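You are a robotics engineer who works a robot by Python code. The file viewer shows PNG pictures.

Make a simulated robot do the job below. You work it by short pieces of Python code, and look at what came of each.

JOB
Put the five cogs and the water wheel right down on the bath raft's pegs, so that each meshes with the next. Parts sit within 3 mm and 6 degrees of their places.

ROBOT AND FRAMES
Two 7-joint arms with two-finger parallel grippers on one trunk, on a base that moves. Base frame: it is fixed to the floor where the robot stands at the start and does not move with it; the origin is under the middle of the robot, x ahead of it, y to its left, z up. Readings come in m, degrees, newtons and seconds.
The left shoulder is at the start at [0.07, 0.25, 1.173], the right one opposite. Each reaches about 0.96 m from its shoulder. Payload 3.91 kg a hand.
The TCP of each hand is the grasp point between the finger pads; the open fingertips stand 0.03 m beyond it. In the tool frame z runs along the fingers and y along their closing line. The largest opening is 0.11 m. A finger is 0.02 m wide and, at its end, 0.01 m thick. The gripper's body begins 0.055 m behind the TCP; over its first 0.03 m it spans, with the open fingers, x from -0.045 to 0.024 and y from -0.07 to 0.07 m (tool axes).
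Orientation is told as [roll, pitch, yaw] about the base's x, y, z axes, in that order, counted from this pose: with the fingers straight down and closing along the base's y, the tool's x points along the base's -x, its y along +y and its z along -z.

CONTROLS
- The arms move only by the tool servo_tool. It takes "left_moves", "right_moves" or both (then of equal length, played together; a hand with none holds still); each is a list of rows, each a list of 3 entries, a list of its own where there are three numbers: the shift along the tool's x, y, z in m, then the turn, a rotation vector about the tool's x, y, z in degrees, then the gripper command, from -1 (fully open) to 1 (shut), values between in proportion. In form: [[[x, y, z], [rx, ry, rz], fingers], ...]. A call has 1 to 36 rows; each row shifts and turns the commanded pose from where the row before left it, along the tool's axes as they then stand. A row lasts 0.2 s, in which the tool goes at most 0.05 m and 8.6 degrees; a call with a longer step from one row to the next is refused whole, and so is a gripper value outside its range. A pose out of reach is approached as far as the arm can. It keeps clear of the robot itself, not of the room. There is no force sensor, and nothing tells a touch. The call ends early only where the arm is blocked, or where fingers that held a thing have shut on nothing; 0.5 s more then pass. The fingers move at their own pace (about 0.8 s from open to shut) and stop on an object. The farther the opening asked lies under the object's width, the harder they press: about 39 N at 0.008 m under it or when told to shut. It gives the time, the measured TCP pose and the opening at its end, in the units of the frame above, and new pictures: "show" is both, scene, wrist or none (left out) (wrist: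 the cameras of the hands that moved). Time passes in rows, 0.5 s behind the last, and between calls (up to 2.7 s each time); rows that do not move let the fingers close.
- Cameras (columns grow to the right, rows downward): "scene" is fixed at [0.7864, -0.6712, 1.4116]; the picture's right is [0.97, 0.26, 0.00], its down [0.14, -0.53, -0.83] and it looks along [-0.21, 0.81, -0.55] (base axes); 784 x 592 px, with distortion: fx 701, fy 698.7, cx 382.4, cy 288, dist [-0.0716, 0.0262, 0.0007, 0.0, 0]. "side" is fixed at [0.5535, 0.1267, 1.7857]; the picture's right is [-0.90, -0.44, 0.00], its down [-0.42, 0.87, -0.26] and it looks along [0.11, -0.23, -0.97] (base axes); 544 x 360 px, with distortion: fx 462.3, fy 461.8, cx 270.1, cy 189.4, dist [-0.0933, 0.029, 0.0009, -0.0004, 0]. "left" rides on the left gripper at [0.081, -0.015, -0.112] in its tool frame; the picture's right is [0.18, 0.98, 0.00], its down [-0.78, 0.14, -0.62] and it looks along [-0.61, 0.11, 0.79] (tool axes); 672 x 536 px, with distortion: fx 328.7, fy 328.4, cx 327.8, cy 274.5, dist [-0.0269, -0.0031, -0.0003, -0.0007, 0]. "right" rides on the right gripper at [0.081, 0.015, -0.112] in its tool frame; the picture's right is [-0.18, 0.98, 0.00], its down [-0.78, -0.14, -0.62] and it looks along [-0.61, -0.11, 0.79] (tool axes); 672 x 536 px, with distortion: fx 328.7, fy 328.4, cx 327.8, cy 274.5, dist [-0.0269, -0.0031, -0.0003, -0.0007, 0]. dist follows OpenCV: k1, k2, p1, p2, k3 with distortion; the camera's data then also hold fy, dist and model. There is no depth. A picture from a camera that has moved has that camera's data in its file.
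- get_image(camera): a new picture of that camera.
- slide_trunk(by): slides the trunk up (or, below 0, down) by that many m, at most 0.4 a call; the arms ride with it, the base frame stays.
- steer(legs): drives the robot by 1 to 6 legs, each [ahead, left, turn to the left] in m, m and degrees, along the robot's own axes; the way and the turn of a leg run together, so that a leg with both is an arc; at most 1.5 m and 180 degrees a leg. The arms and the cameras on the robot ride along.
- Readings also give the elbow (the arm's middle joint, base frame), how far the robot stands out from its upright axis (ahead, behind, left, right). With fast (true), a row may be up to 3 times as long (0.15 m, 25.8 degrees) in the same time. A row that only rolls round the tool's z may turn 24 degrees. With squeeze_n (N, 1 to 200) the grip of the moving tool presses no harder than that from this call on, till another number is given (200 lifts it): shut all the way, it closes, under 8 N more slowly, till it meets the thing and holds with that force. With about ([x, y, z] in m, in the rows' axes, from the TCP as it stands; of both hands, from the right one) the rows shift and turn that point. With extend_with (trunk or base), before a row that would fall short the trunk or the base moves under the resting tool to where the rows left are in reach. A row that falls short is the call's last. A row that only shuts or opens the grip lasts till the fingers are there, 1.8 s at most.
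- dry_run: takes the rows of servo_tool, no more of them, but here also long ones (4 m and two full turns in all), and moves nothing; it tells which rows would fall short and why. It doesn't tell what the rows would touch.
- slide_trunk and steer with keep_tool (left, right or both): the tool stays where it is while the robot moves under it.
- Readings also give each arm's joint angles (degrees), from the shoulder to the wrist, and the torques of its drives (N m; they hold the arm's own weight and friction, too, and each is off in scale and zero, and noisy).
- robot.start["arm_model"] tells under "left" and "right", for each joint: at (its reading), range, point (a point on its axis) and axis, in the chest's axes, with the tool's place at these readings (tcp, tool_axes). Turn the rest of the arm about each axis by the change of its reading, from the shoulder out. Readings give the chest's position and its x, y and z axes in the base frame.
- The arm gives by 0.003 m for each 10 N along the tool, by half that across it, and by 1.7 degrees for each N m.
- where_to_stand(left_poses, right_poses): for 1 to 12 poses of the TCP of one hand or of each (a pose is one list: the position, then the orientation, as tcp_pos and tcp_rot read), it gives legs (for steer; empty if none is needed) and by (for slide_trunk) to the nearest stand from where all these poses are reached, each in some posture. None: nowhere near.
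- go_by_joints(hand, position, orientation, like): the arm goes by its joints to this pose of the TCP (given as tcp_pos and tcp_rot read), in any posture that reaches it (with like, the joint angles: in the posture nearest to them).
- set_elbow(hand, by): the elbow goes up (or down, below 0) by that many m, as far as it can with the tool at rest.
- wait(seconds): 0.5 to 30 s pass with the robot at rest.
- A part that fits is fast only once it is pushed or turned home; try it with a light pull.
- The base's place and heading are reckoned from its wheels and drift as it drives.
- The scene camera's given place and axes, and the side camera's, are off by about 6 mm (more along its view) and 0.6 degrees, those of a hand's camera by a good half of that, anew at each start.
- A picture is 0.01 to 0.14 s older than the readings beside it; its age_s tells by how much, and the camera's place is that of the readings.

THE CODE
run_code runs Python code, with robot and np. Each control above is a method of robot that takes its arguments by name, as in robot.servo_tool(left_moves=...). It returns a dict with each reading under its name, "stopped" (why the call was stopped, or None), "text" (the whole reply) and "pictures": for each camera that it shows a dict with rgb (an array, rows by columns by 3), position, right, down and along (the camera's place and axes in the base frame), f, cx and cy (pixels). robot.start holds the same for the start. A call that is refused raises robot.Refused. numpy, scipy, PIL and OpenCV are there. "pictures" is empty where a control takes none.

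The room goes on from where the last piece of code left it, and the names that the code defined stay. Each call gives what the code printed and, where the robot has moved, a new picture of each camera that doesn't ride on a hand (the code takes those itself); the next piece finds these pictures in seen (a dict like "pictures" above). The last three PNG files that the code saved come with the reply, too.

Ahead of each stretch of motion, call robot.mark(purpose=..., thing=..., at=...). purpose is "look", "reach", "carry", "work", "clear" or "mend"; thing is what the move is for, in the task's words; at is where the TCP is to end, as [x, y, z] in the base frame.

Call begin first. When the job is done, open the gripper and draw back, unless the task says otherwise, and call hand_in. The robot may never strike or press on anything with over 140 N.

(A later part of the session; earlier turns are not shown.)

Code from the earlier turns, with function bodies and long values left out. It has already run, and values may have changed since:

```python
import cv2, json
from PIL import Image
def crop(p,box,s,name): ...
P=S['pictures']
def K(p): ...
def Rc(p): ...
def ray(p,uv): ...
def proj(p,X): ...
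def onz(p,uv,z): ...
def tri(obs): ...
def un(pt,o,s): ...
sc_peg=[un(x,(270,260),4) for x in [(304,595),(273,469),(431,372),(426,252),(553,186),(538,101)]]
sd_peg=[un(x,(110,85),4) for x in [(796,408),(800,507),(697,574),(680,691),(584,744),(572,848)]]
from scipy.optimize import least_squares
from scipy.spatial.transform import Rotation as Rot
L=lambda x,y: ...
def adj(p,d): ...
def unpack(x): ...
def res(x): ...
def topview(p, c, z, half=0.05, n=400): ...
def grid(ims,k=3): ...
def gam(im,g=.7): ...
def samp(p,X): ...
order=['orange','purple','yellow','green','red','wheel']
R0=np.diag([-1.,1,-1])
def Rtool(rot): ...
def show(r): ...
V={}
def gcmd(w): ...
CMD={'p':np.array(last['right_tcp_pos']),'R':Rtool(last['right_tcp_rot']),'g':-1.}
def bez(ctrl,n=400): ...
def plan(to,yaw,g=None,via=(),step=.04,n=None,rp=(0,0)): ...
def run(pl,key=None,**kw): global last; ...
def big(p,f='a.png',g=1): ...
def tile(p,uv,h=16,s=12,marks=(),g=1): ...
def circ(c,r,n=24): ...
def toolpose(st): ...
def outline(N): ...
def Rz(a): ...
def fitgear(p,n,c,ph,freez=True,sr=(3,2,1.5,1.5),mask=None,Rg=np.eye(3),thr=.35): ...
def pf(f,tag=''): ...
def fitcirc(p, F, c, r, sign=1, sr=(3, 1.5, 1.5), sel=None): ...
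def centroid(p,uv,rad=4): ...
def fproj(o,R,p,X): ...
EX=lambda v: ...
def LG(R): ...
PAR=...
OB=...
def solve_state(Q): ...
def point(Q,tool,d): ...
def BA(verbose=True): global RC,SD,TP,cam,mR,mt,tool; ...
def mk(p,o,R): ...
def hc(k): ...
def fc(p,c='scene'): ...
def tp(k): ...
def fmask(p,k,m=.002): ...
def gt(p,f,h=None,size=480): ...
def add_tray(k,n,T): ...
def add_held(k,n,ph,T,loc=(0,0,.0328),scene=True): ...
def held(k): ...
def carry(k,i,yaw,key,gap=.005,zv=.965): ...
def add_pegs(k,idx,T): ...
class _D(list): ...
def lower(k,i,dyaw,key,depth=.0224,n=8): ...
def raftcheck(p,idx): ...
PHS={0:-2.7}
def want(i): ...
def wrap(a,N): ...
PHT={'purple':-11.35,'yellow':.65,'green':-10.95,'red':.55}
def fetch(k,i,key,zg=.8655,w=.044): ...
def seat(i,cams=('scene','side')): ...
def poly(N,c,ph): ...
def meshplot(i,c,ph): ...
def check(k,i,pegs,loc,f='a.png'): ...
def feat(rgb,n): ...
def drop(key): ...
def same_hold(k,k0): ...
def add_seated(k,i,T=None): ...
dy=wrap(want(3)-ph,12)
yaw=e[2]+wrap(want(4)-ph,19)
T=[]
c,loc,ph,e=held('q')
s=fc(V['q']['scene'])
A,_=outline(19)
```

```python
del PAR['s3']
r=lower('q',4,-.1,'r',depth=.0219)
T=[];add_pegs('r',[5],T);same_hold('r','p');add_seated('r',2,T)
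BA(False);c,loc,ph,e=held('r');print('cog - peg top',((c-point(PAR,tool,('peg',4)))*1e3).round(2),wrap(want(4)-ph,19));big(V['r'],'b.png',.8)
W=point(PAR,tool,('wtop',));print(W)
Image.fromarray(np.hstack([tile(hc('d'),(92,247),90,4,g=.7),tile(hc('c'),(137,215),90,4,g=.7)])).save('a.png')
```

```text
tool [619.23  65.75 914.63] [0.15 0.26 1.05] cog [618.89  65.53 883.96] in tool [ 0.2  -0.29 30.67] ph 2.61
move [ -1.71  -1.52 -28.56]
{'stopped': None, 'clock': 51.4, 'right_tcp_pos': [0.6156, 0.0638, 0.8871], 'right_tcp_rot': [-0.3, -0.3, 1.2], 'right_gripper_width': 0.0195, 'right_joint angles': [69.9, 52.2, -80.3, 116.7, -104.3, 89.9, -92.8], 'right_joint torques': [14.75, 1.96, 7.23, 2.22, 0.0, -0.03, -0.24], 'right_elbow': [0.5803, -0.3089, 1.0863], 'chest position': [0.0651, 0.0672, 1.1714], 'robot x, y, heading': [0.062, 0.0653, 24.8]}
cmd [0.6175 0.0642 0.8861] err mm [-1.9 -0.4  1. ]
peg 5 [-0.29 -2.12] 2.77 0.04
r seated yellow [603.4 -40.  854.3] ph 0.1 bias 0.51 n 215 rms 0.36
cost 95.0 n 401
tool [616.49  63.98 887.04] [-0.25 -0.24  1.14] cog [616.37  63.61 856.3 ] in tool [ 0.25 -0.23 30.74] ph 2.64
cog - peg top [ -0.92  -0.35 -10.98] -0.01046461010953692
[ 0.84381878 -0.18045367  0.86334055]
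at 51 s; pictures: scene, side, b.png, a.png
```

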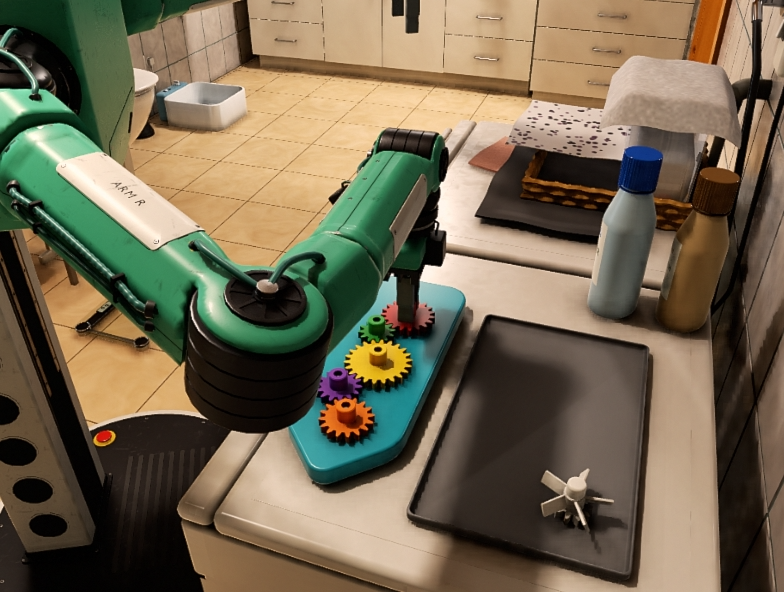

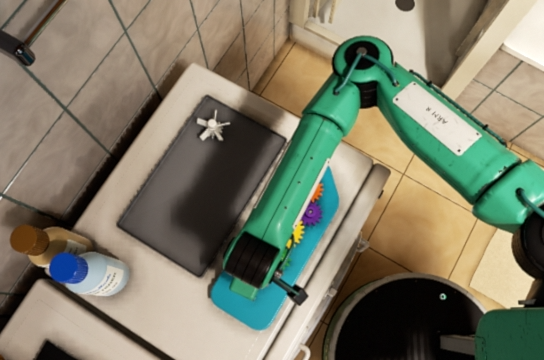

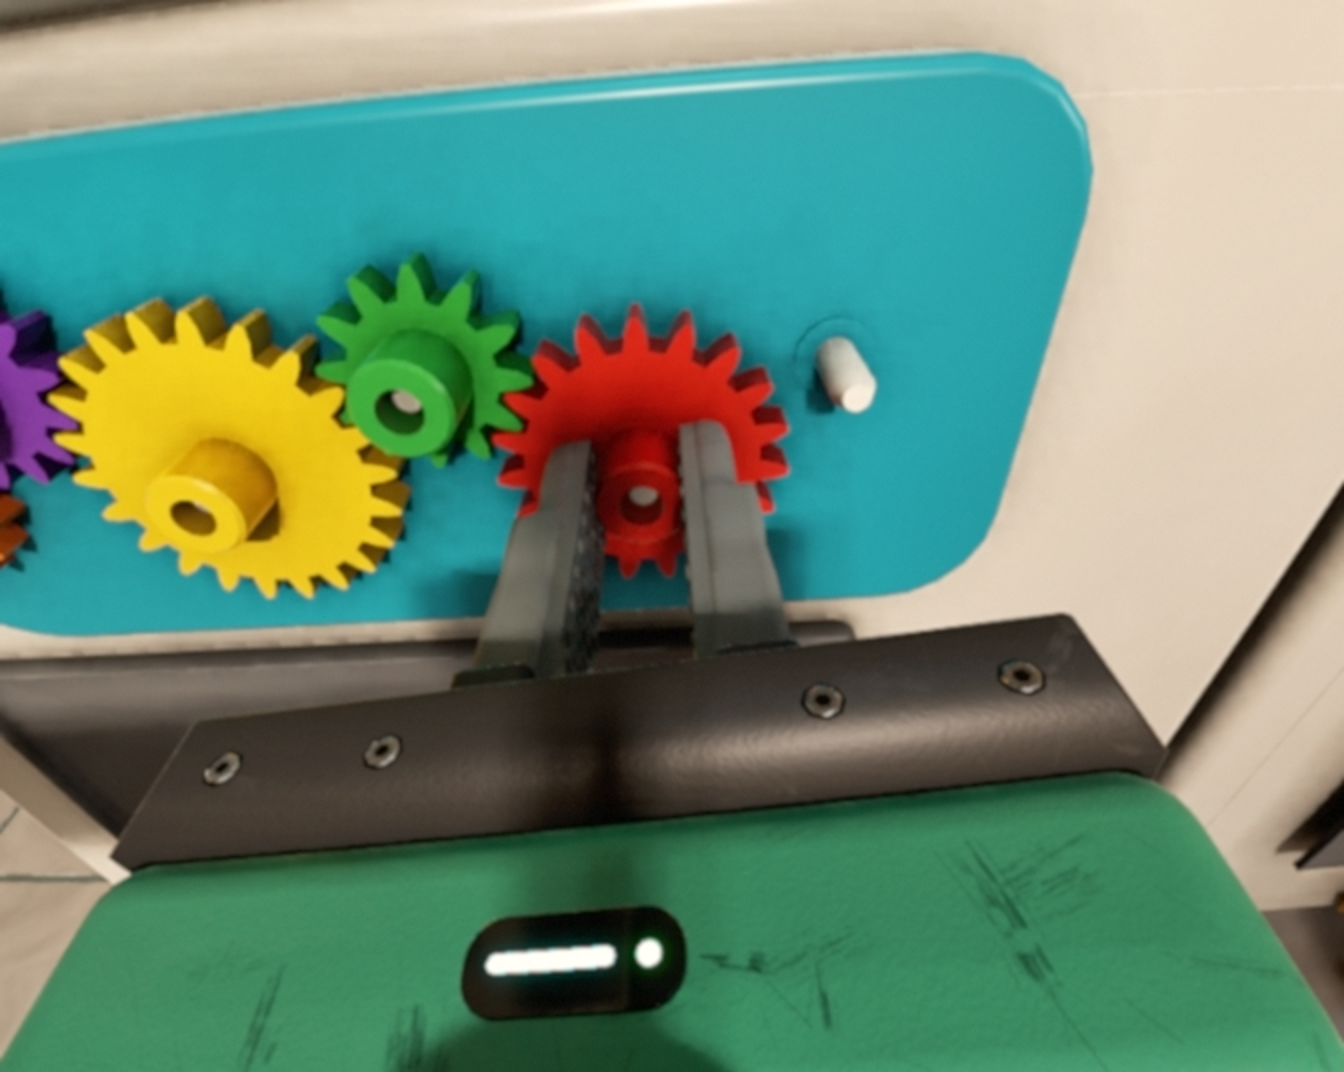

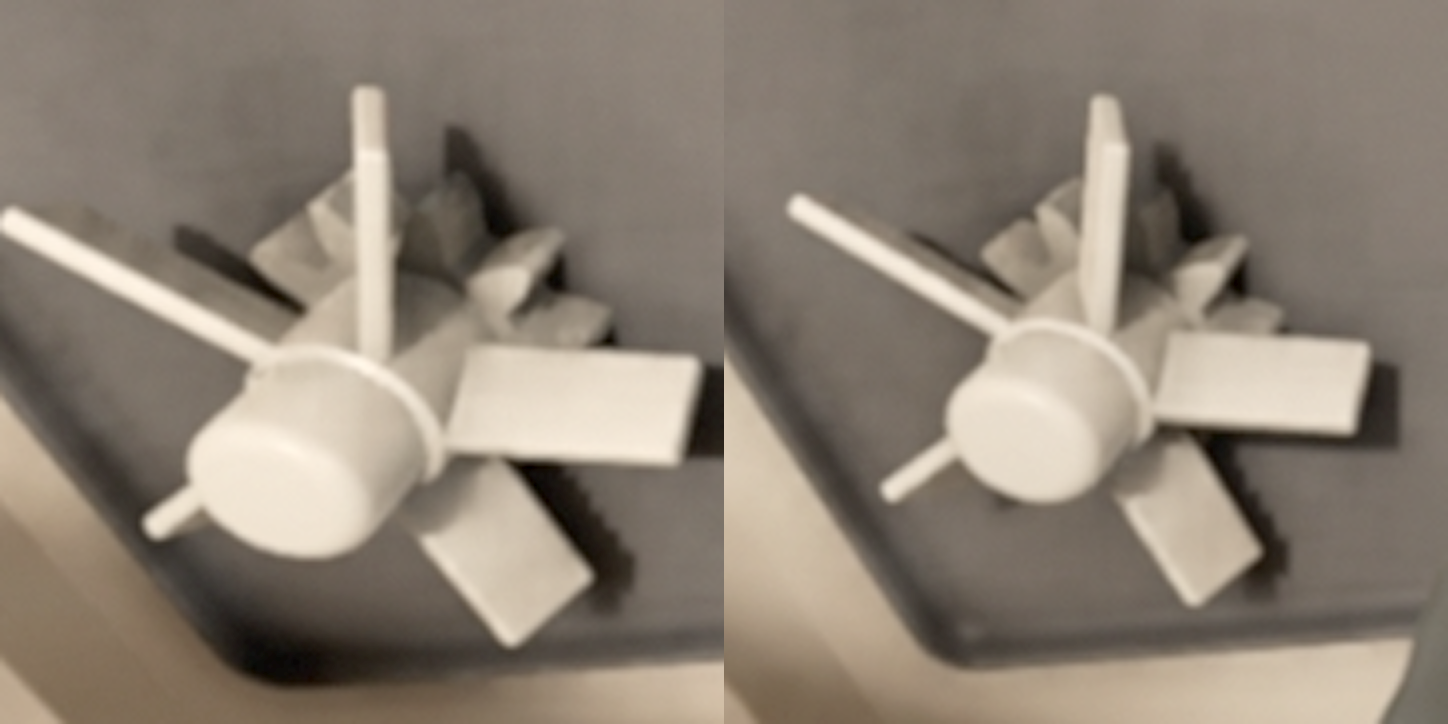

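```python
PHS[4]=2.64
bl={'d':[un(u,(2,157),4) for u in[(6,217),(372,152),(679,458),(513,642),(150,530)]],
    'c':[un(u,(47,125),4) for u in[(69,203),(391,143),(628,428),(471,602),(161,493)]],
    'scene':[un(u,(530,460),10) for u in[(114,440),(166,104),(586,90),(837,410),(547,648)]]}
CC={'d':hc('d'),'c':hc('c'),'scene':fc(P['scene'])}
def tips(c,r,a0,n=5):
    a=np.radians(a0-np.arange(n)*360/n);return np.array(c)+r*np.c_[np.cos(a),np.sin(a),0*a]
o=least_squares(lambda x:np.concatenate([(proj(CC[k],tips(x[:3]*1e-3,x[3]*1e-3,x[4]))-bl[k]).ravel() for k in bl]),[844,-180,850,36,215]);print(o.x.round(2),o.fun.round(1));WB=o.x
for k,org,us in[('d',(2,157),[(252,257),(455,172),(558,235),(610,310)]),('c',(47,125),[(258,255),(355,178),(442,192),(521,240),(556,313)])]:
    for u in us:
        X=onz(CC[k],un(u,org,4),.8227)*1e3-WB[:3];print(k,np.hypot(*X[:2]).round(1),np.degrees(np.arctan2(X[1],X[0])).round(1))
for k,u in [('d',un((696,358),(2,157),4)),('d',un((368,88),(2,157),4)),('d',un((591,576),(2,157),4))]:
    for z in(.835,.837,.839):
        X=onz(CC[k],u,z)*1e3-WB[:3];print('low',z,np.hypot(*X[:2]).round(1),np.degrees(np.arctan2(X[1],X[0])).round(1))
```

```text
[ 844.21 -180.43  848.9    37.85  214.2 ] [-0.7  0.3  0.2  0.3 -0.7  0.2 -0.   0.3  0.2  0.   0.  -0.4  0.6  0.1  0.1 -0.7  0.1  0.   0.5 -0.   0.1  0.1 -0.4  0.   0.1 -0.1 -0.1  0.4 -0.2  0.1]
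d 25.9 -117.8
d 20.6 149.3
d 20.0 110.8
d 20.3 77.1
c 24.6 -120.5
c 20.4 -178.4
c 19.4 145.9
c 20.2 110.4
c 19.6 75.3
low 0.835 36.4 78.4
low 0.837 37.4 80.5
low 0.839 38.5 82.3
low 0.835 36.5 154.1
low 0.837 37.6 152.3
low 0.839 38.8 150.5
low 0.835 39.2 5.1
low 0.837 37.9 7.9
low 0.839 36.7 11.0
at 51 s; pictures: none, as the robot has not moved
```

```python
PHT['wheel']=3.2;PAR['wheel']=WB[:2].copy()
yaw=-wrap(want(5)-PHT['wheel'],10);print('pick yaw',yaw)
CMD['p']=tool['r'][0].copy();CMD['R']=tool['r'][1].copy()
robot.mark(purpose='clear',thing='red cog',at=CMD['p'].tolist())
robot.servo_tool(right_moves=[[[0,0,0],[0,0,0],gcmd(.038)]]);CMD['g']=gcmd(.038)
tgt=np.r_[WB[:2]*1e-3,.882]
robot.mark(purpose='reach',thing='water wheel',at=tgt.tolist())
rows,end=plan(tgt,yaw,via=[np.r_[CMD['p'][:2],.98],np.r_[tgt[:2],.975],np.r_[tgt[:2],.925]],n=15)
rows+=[[[0,0,0],[0,0,0],CMD['g']],[[0,0,0],[0,0,0],1]];end['g']=1.
r=run((rows,end),'s');big(V['s'],g=.8);crop(gam(V['s']['scene']['rgb'],.6),(530,450,630,545),8,'b.png')
print(seat(4,('side',)))
```

```text
pick yaw -1.555246140078168
{'stopped': None, 'clock': 56.7, 'right_tcp_pos': [0.8423, -0.1822, 0.8819], 'right_tcp_rot': [0.3, -0.1, -1.8], 'right_gripper_width': 0.017, 'right_joint angles': [69.5, 66.3, -75.6, 79.1, -97.1, 83.6, -141.4], 'right_joint torques': [13.53, 4.67, 6.46, 0.85, -0.25, 0.11, -0.25], 'right_elbow': [0.5338, -0.3886, 1.1175], 'chest position': [0.066, 0.0663, 1.1722], 'robot x, y, heading': [0.062, 0.0653, 24.8]}
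cmd [ 0.8442 -0.1804  0.882 ] err mm [-1.9 -1.8 -0.1]
seat red side [617.4  62.  855.3] ph 2.6 bias 0.15 n 167 rms 0.16
2.6109905863204794
at 57 s; pictures: scene, side, a.png, b.png
```

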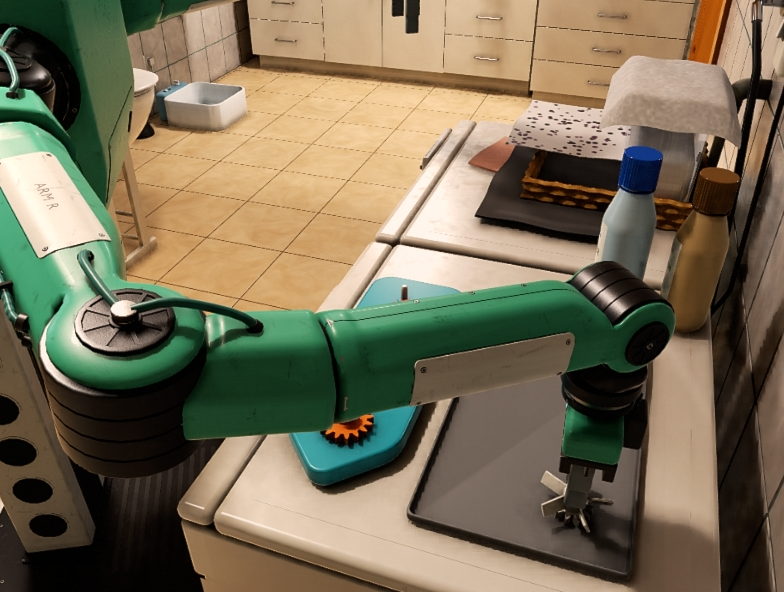

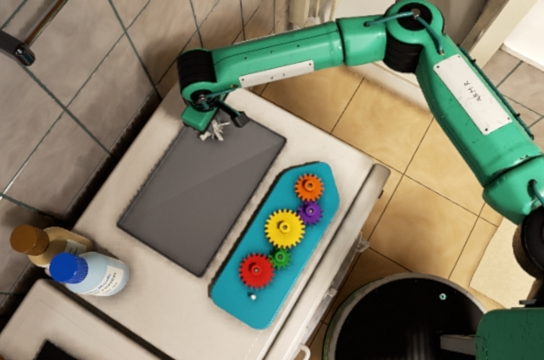

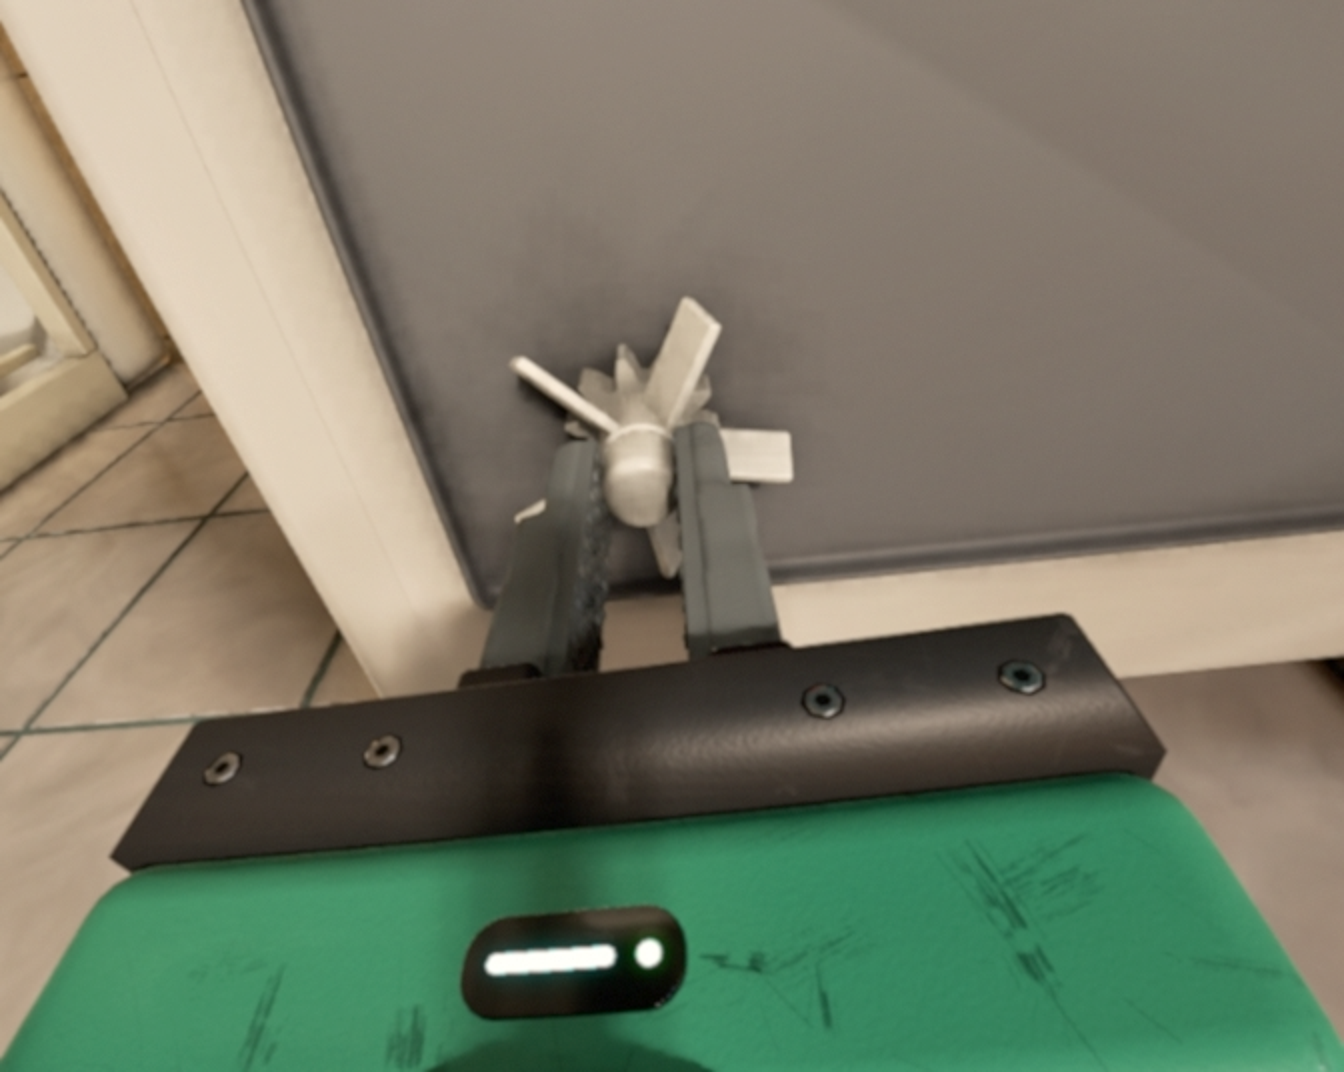

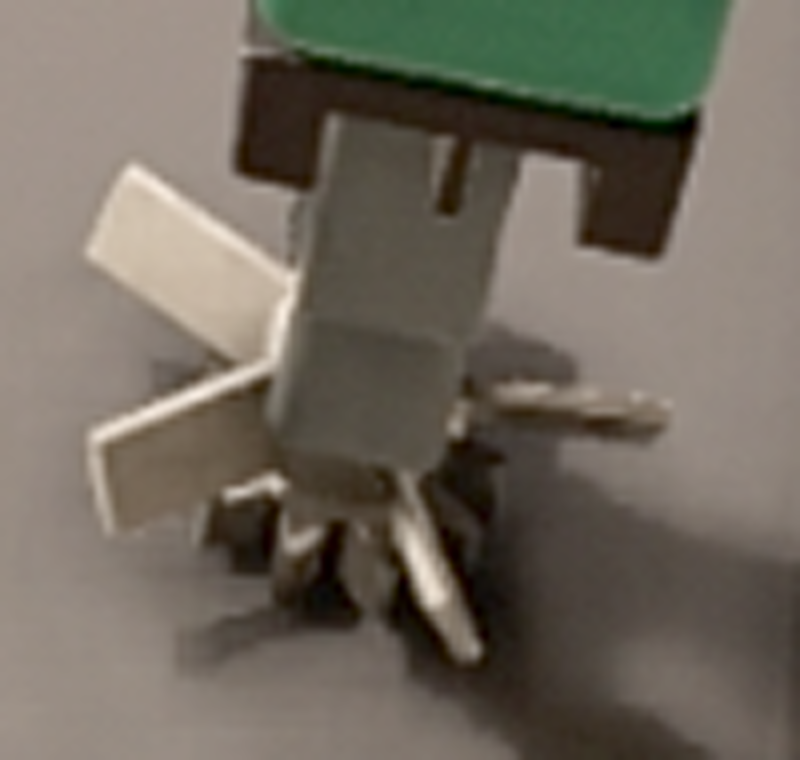

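```python
for i in range(5): seat(i,('side',))
raftcheck(V['s']['scene'],[5])
ims=[V[k]['scene']['rgb'] for k in 'qrs']
Image.fromarray(np.vstack([cv2.resize(im[425:495,280:440],None,fx=6,fy=6,interpolation=cv2.INTER_CUBIC) for im in ims])).save('a.png')
def tealmask(im): f=im.astype(float);return np.clip((f[...,1]-f[...,0])/(f[...,1]+f[...,0]+20),0,.3)
for k in 'bfilnopqrs':
    im=V[k]['scene']['rgb'];out=[]
    for (y0,y1,x0,x1) in [(450,492,296,405),(284,300,445,470)]:
        try:
            _,M=cv2.findTransformECC(tealmask(P['scene']['rgb'][y0:y1,x0:x1]).astype(np.float32),tealmask(im[y0:y1,x0:x1]).astype(np.float32),np.eye(2,3,dtype=np.float32),cv2.MOTION_TRANSLATION);out.append(M[:,2].round(2))
        except Exception as ex: out.append(None)
    print(k,out)
crop(seen['side'],(200,155,345,335),6,'b.png')
Image.fromarray(tile(V['s'],(326,218),80,7)).save('c.png')
```

```text
seat orange side [ 593.8 -141.5  855.3] ph -2.7 bias 0.27 n 147 rms 0.22
seat purple side [569.7 -93.9 855.3] ph 8.9 bias 0.17 n 115 rms 0.26
seat yellow side [603.1 -40.  855.3] ph -0.0 bias 0.26 n 218 rms 0.17
seat green side [586.1  17.6 855.3] ph -13.3 bias 0.40 n 72 rms 0.31
seat red side [617.4  62.  855.3] ph 2.6 bias 0.15 n 168 rms 0.16
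raft px shift [array([0.03, 0.75])]
b [array([-0.03,  0.1 ], dtype=float32), array([ 0.02, -0.04], dtype=float32)]
f [array([-0.26, -0.13], dtype=float32), array([ 0.01, -0.02], dtype=float32)]
i [array([-0.33, -0.35], dtype=float32), array([ 0.14, -0.  ], dtype=float32)]
l [array([-0.18, -0.23], dtype=float32), array([ 0.18, -0.02], dtype=float32)]
n [array([-0.17, -0.23], dtype=float32), array([ 0.17, -0.03], dtype=float32)]
o [array([-0.14, -0.24], dtype=float32), array([ 0.28, -0.03], dtype=float32)]
p [array([-0.18, -0.25], dtype=float32), array([-0.64, -8.41], dtype=float32)]
q [array([-0.13, -0.22], dtype=float32), array([ 0.28, -0.04], dtype=float32)]
r [array([-0.1 , -0.27], dtype=float32), array([ 0.29, -0.04], dtype=float32)]
s [array([-0.79,  0.88], dtype=float32), array([-2.2 , -1.37], dtype=float32)]
at 57 s; pictures: a.png, b.png, c.png
```

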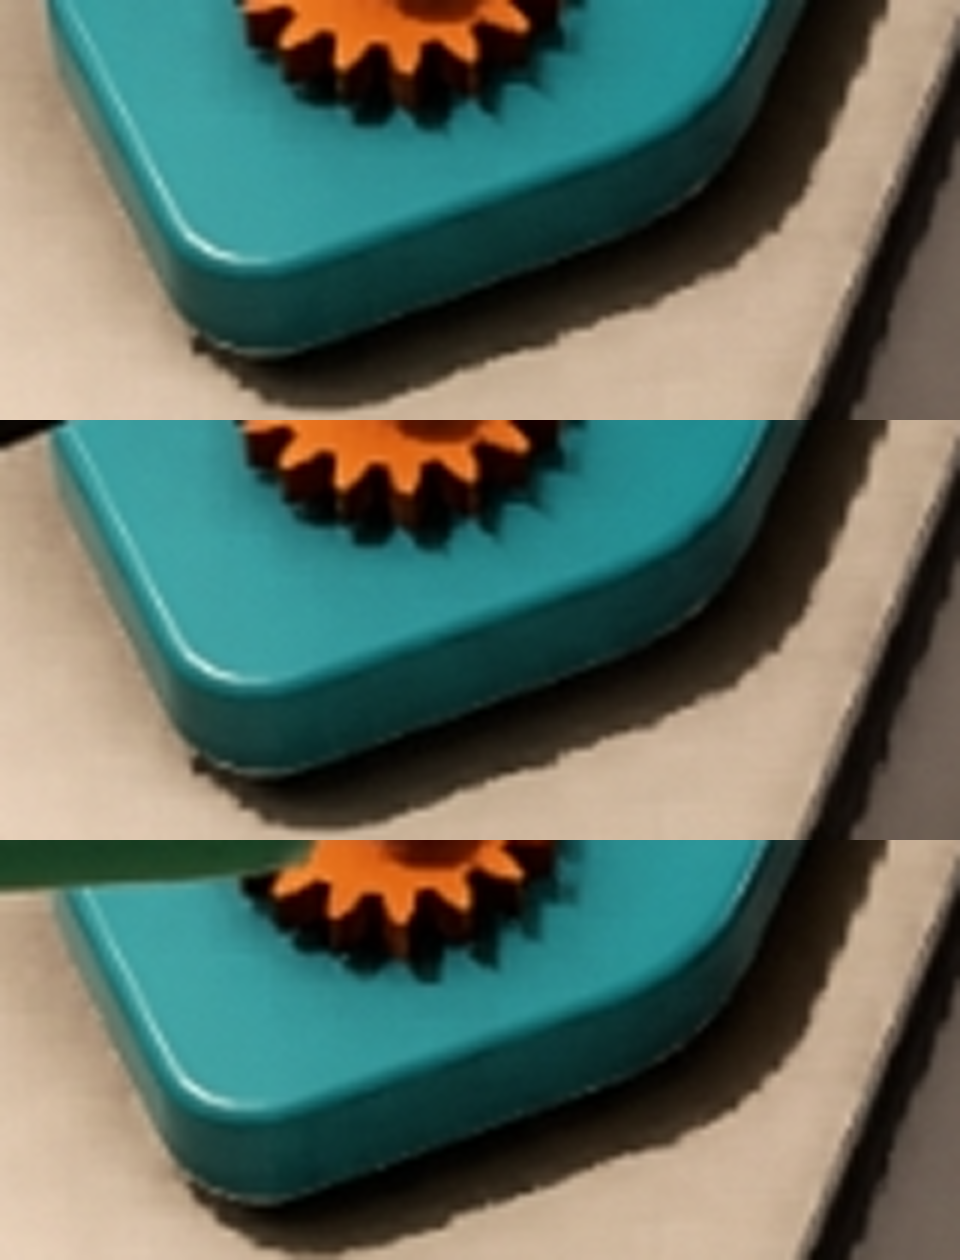

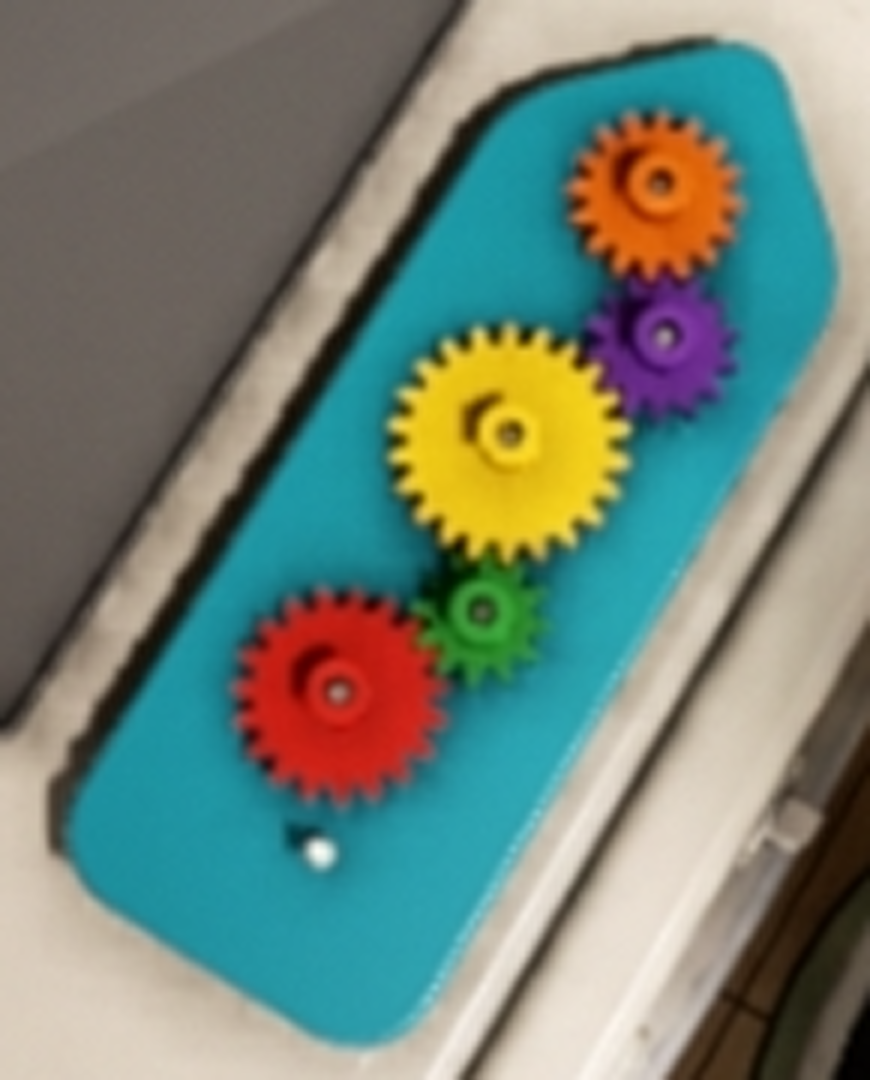

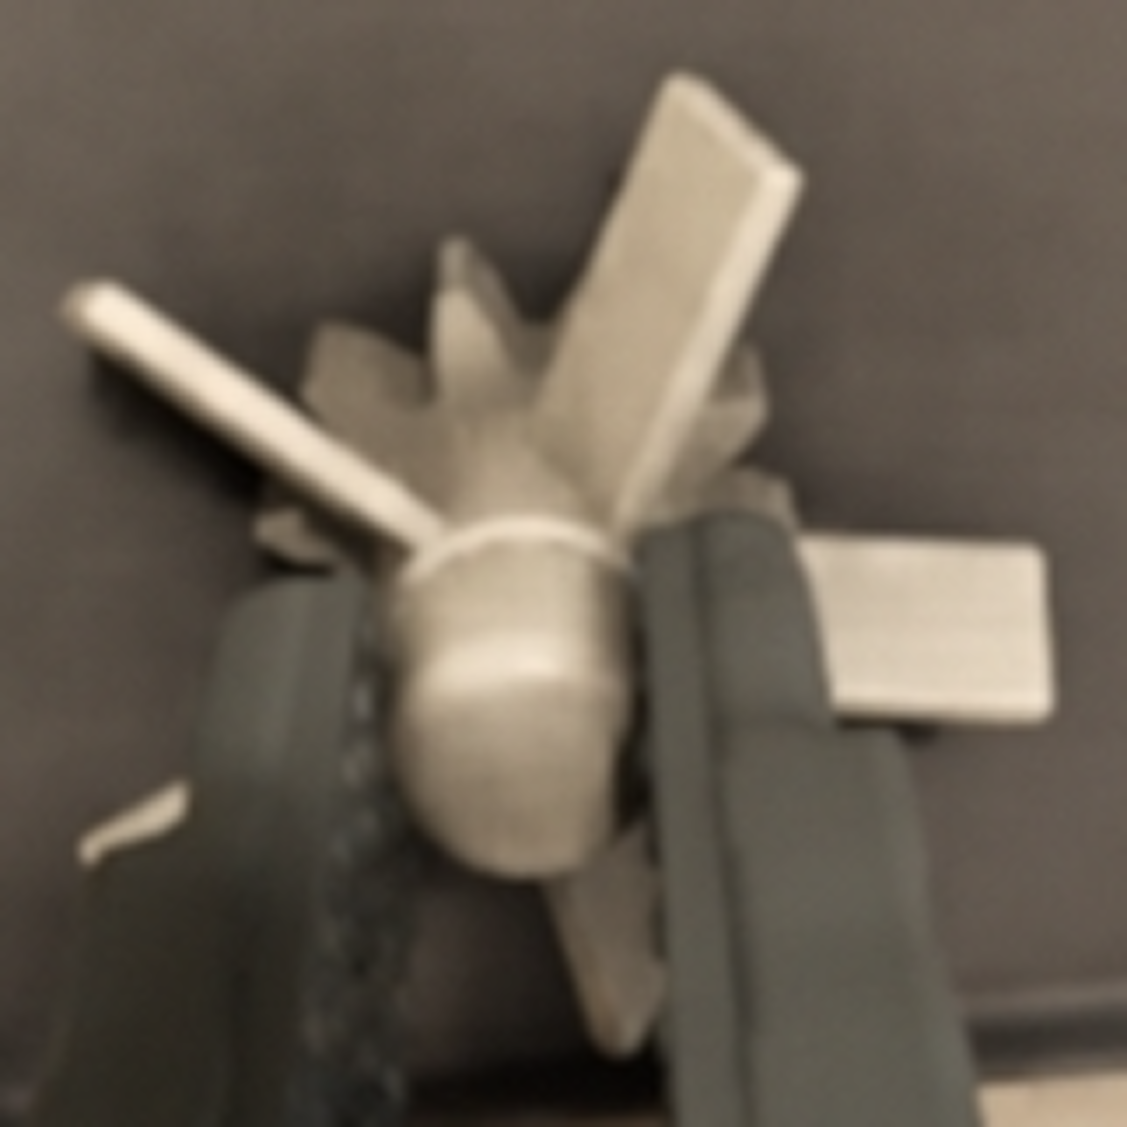

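```python
def ecc(a,b,box):
    x0,y0,x1,y1=box;f=lambda im:cv2.cvtColor(im[y0:y1,x0:x1],cv2.COLOR_RGB2GRAY).astype(np.float32)
    try:
        c,M=cv2.findTransformECC(f(a),f(b),np.eye(2,3,dtype=np.float32),cv2.MOTION_TRANSLATION);return M[:,2].round(2).tolist(),round(c,3)
    except Exception: return None
boxes={'tray corner':(400,495,440,535),'washer corner':(170,495,240,545),'cabinet':(470,5,650,70),'basket':(520,100,620,215),'wall':(730,380,780,560),'bottle':(690,165,745,250),'floor':(240,100,400,200),'bow':(300,455,400,495)}
for n,b in boxes.items(): print(n,[(k,ecc(P['scene']['rgb'],V[k]['scene']['rgb'],b)) for k in 'qrs'])
a=V['r']['scene']['rgb'].astype(float);b=V['s']['scene']['rgb'].astype(float)
Image.fromarray(np.clip(128+(b-a)*2.5,0,255).astype(np.uint8)).resize((1372,1036),Image.BICUBIC).save('a.png')
a=P['side']['rgb'].astype(float);b=seen['side']['rgb'].astype(float)
Image.fromarray(np.clip(128+(b-a)*2.5,0,255).astype(np.uint8)).resize((1360,900),Image.BICUBIC).save('b.png')
print(V['s']['st']['text']);print(seen['side']['position'],seen['scene']['position'])
```

```text
tray corner [('q', ([0.009999999776482582, -0.10000000149011612], 0.998)), ('r', ([0.0, -0.2199999988079071], 0.991)), ('s', ([-0.029999999329447746, -0.029999999329447746], 0.999))]
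washer corner [('q', ([0.07999999821186066, -0.47999998927116394], 0.741)), ('r', ([0.09000000357627869, -0.4300000071525574], 0.739)), ('s', ([0.20000000298023224, -0.17000000178813934], 0.918))]
cabinet [('q', ([-0.009999999776482582, 0.0], 0.999)), ('r', ([-0.019999999552965164, 0.009999999776482582], 0.999)), ('s', ([-0.009999999776482582, 0.009999999776482582], 0.999))]
basket [('q', ([-0.18000000715255737, -0.25999999046325684], 0.957)), ('r', ([-0.17000000178813934, -0.25999999046325684], 0.957)), ('s', ([-0.20000000298023224, -0.25999999046325684], 0.956))]
wall [('q', ([-0.20000000298023224, -0.4399999976158142], 0.984)), ('r', ([-0.20999999344348907, -0.4699999988079071], 0.984)), ('s', ([-0.20999999344348907, -0.4000000059604645], 0.984))]
bottle [('q', ([0.009999999776482582, -0.05000000074505806], 0.997)), ('r', ([-0.0, -0.03999999910593033], 0.997)), ('s', ([0.019999999552965164, -0.019999999552965164], 0.997))]
floor [('q', None), ('r', ([-7.860000133514404, 7.400000095367432], 0.144)), ('s', ([-0.0, 0.0], 0.999))]
bow [('q', ([0.019999999552965164, -0.27000001072883606], 0.996)), ('r', ([0.029999999329447746, -0.28999999165534973], 0.997)), ('s', ([-0.5699999928474426, 0.7900000214576721], 0.99))]
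clock: 56.7
left_tcp_pos: [0.5026, 0.5198, 1.1498]
left_tcp_rot: [0.0, 0.2, 24.8]
left_gripper_width: 0.1099
left_joint angles: [90.3, 40.6, -64.7, 96.6, -86.7, 115.3, -123.3]
left_joint torques: [20.5, -1.45, 9.51, -1.36, 0.33, 0.15, 0.17]
left_elbow: [0.2035, 0.6787, 1.1813]
right_tcp_pos: [0.8423, -0.1822, 0.8819]
right_tcp_rot: [0.3, -0.1, -1.8]
right_gripper_width: 0.017
right_joint angles: [69.5, 66.3, -75.6, 79.1, -97.1, 83.6, -141.4]
right_joint torques: [13.53, 4.67, 6.46, 0.85, -0.25, 0.11, -0.25]
right_elbow: [0.5338, -0.3886, 1.1175]
right joints allow a turn about the tool's z of: [310.0, -30.0]
trunk travel left (down, up): [-0.608, 0.332]
robot x, y, heading: [0.062, 0.0653, 24.8]
stands out: [0.654, 0.29, 0.581, 0.679]
chest position: [0.066, 0.0663, 1.1722]
chest axes: [[0.9082, 0.4185, -0.0033], [-0.4185, 0.9082, 0.0002], [0.0031, 0.0012, 1.0]]
[0.5535 0.1267 1.7857] [ 0.7864 -0.6712  1.4116]
at 57 s; pictures: a.png, b.png
```

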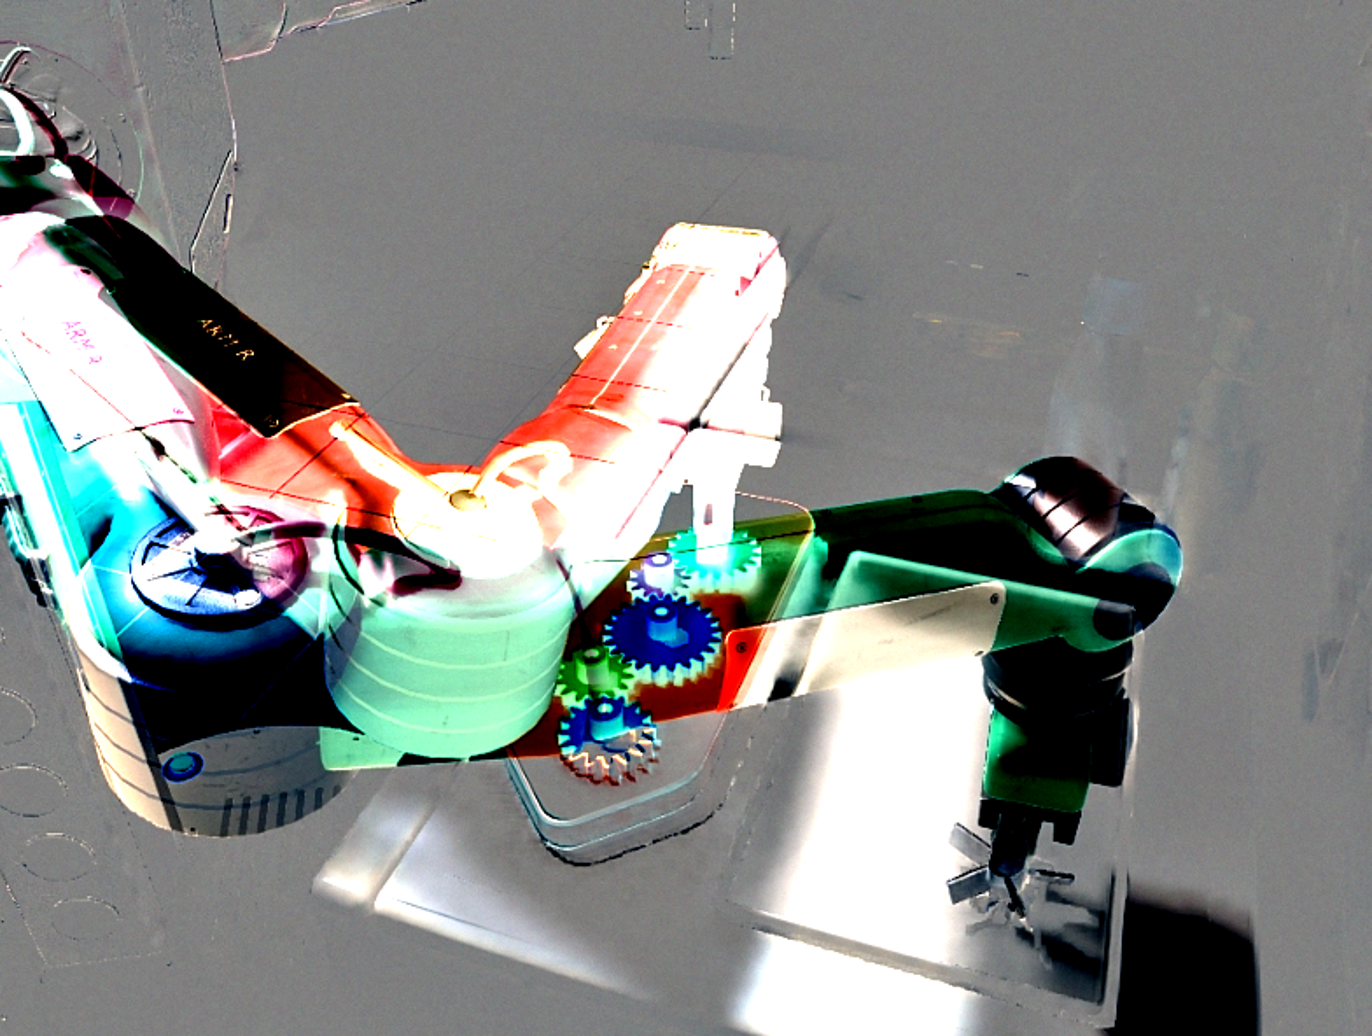

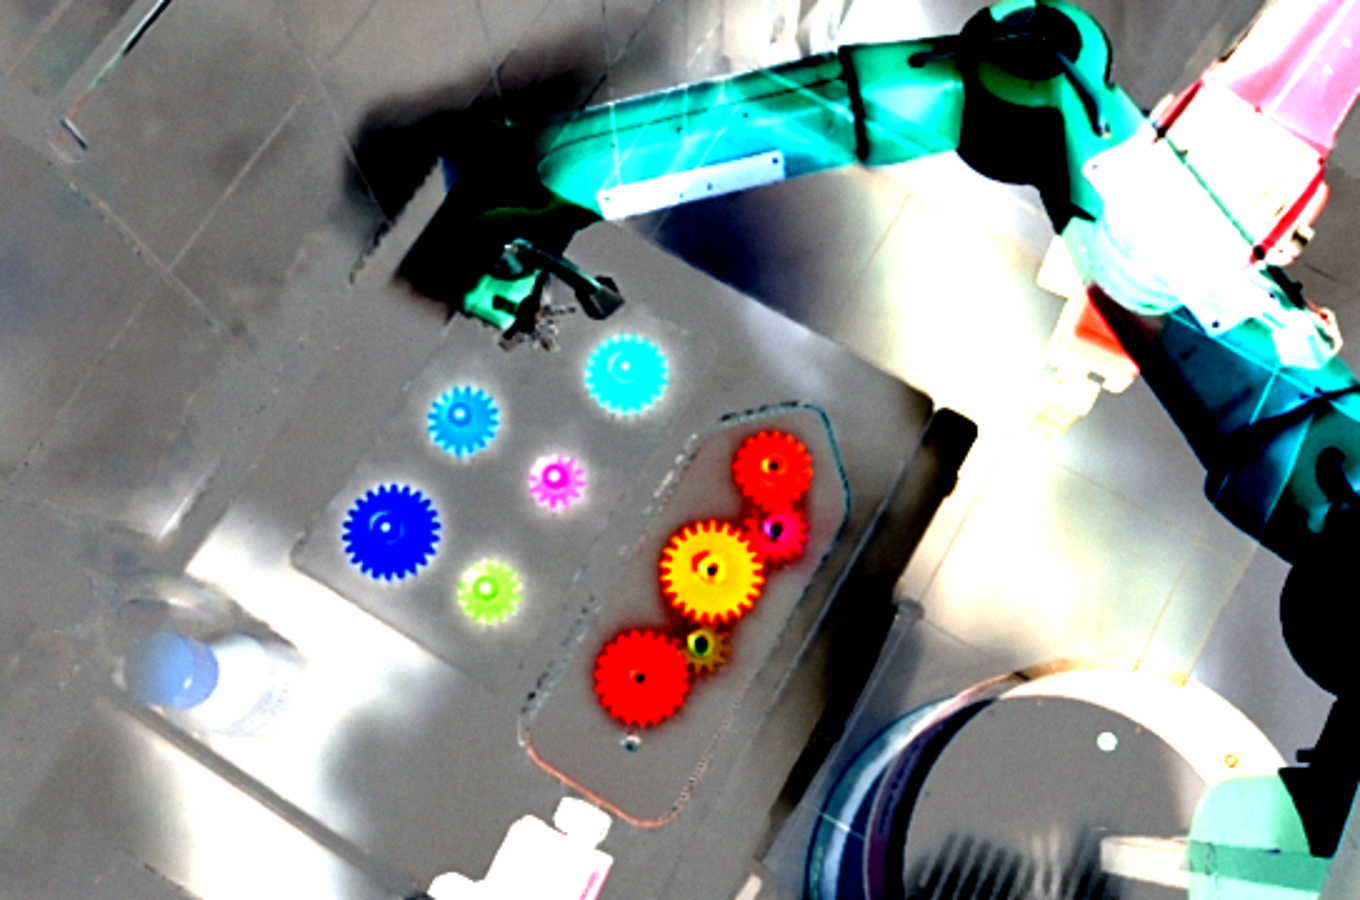

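```python
_point=point
def point(Q,tool,d):
    if d[0]=='mv':
        X=_point(Q,tool,d[1]);o=np.array([.6,0,0]);return EX([0,0,Q['raft'][2]])@(X-o)+o+np.r_[Q['raft'][:2]*1e-3,0]
    if d[0]=='w':
        q=Q[d[1]];a=np.radians(q[3]+d[3]);return (q[:3]+[d[2]*np.cos(a),d[2]*np.sin(a),d[4]])*1e-3
    return _point(Q,tool,d)
PAR['raft']=np.array([-.2,-2,0.])
sd=fc(seen['side'],'side');prev={0:(594.2,-139.45),1:(569.85,-92.0),2:(603.45,-38.3)}
for i in range(3):
    f=fitgear(sd,order[i],np.r_[prev[i][0],prev[i][1]-2,855.3]*1e-3,PHS[i],False,(1.5,1.2,1,1));d=f['c'][:2]*1e3-prev[i];print(i,d.round(2))
    OB.append(('side',('mv',('free','s%d'%i,0)),proj(sd,(PAR['s%d'%i]+np.r_[d,0])*1e-3),.12))
u0=centroid(P['side'],sd_peg[5],3);u1=centroid(seen['side'],sd_peg[5],3);print('side p5',((onz(sd,u1,.8673)-onz(sd,u0,.8673))*1e3).round(2))
OB.append(('side',('mv',('peg',5)),proj(sd,point(PAR,tool,('peg',5)))+u1-u0,.2))
OB.append(('scene',('mv',('peg',5)),centroid(V['s']['scene'],sc_peg[5]),.2))
# wheel: x,y,z of pinion top face, phase
ZB=WB[2]-PAR['z'][1]
up=lambda j:(37.85,211-72*j,ZB)
hw=[(up(0),(88,305),.4),(up(1),(783,175),.4),(up(2),(1046,708),.4),(up(3),(616,1048),.8),((37.6,221.1-72,4.3),(680,82),.6),((37.6,221.1-144,4.3),(1038,550),.6),((20.6,180,0),(452,287),.7),((20.5,180,-10),(455,240),.7),((20.6,108,0),(762,403),.7)]
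hw=[(a,un(u,(246,138),7),s) for a,u,s in hw]
PAR['ws']=np.array([844,-182,832.8,3.2]);PAR['ts']=np.zeros(6)
OB+=[('s',('w','ws',*a),u,s) for a,u,s in hw]+[('scene',('w','ws',*up(j)),un(u,(530,450),8),.4) for j,u in[(0,(94,440)),(1,(133,168)),(3,(665,408)),(4,(437,606))]]
BA(False);t,R=tool['s'];locw=R.T@(PAR['ws'][:3]*1e-3-t);e=Rot.from_matrix(R@R0).as_euler('xyz',degrees=True)
print('raft',PAR['raft'].round(2),'p5',point(PAR,tool,('mv',('peg',5))).round(5),'wheel',PAR['ws'].round(2),'in tool',(locw*1e3).round(2),e.round(2))
print([(fproj(*cam[c_],point(PAR,tool,d))-u).round(1).tolist() for c_,d,u,s in OB if d[0]=='w'])
```

```text
0 [-0.39 -2.06]
1 [-0.04 -1.99]
2 [-0.29 -1.74]
side p5 [-0.1  -0.94  0.  ]
cost 111.3 n 436
raft [ 0.01 -1.56 -0.06] p5 [0.60093 0.11085 0.86722] wheel [ 844.04 -181.39  832.79    3.59] in tool [-0.34 -0.31 49.2 ] [ 0.23 -0.17 -1.81]
[[0.6, -0.2], [0.1, -0.2], [0.3, 0.3], [0.6, 0.6], [-0.9, -0.4], [-0.8, -0.2], [-0.6, 1.2], [-0.3, 0.6], [-0.1, 0.2], [-0.2, -0.1], [-0.7, 0.0], [0.4, 0.7], [0.0, -0.3]]
at 57 s; pictures: none, as the robot has not moved
```

```python
PHS[4]=2.6
yaw=e[2]+wrap(want(5)-PAR['ws'][3],10);print(yaw)
CMD['p']=tool['s'][0].copy();CMD['R']=tool['s'][1].copy()
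pg=point(PAR,tool,('mv',('peg',5)));tgt=pg+[0,0,.016]-Rtool([0,0,yaw])@locw
robot.mark(purpose='carry',thing='water wheel',at=(tgt-[0,0,.028]).tolist())
r=run(plan(tgt,yaw,via=[np.r_[CMD['p'][:2],.98],np.r_[tgt[:2],.995]],n=15),'t');big(V['t'],g=.8);crop(gam(V['t']['scene']['rgb'],.7),(365,255,445,345),10,'b.png')
Image.fromarray(tile(V['t'],(326,218),80,7)).save('c.png')
```

```text
-0.6504251417360796
{'stopped': None, 'clock': 60.7, 'right_tcp_pos': [0.6004, 0.1131, 0.9305], 'right_tcp_rot': [-0.1, 0.4, -0.8], 'right_gripper_width': 0.017, 'right_joint angles': [74.3, 45.4, -79.1, 115.9, -99.8, 94.5, -85.4], 'right_joint torques': [17.69, 1.52, 8.99, 2.41, -0.07, 0.19, -0.17], 'right_elbow': [0.6007, -0.259, 1.0991], 'chest position': [0.0662, 0.0673, 1.1732], 'robot x, y, heading': [0.062, 0.0653, 24.8]}
cmd [0.6006 0.1112 0.9324] err mm [-0.2  1.9 -1.9]
at 61 s; pictures: scene, side, a.png, b.png, c.png
```

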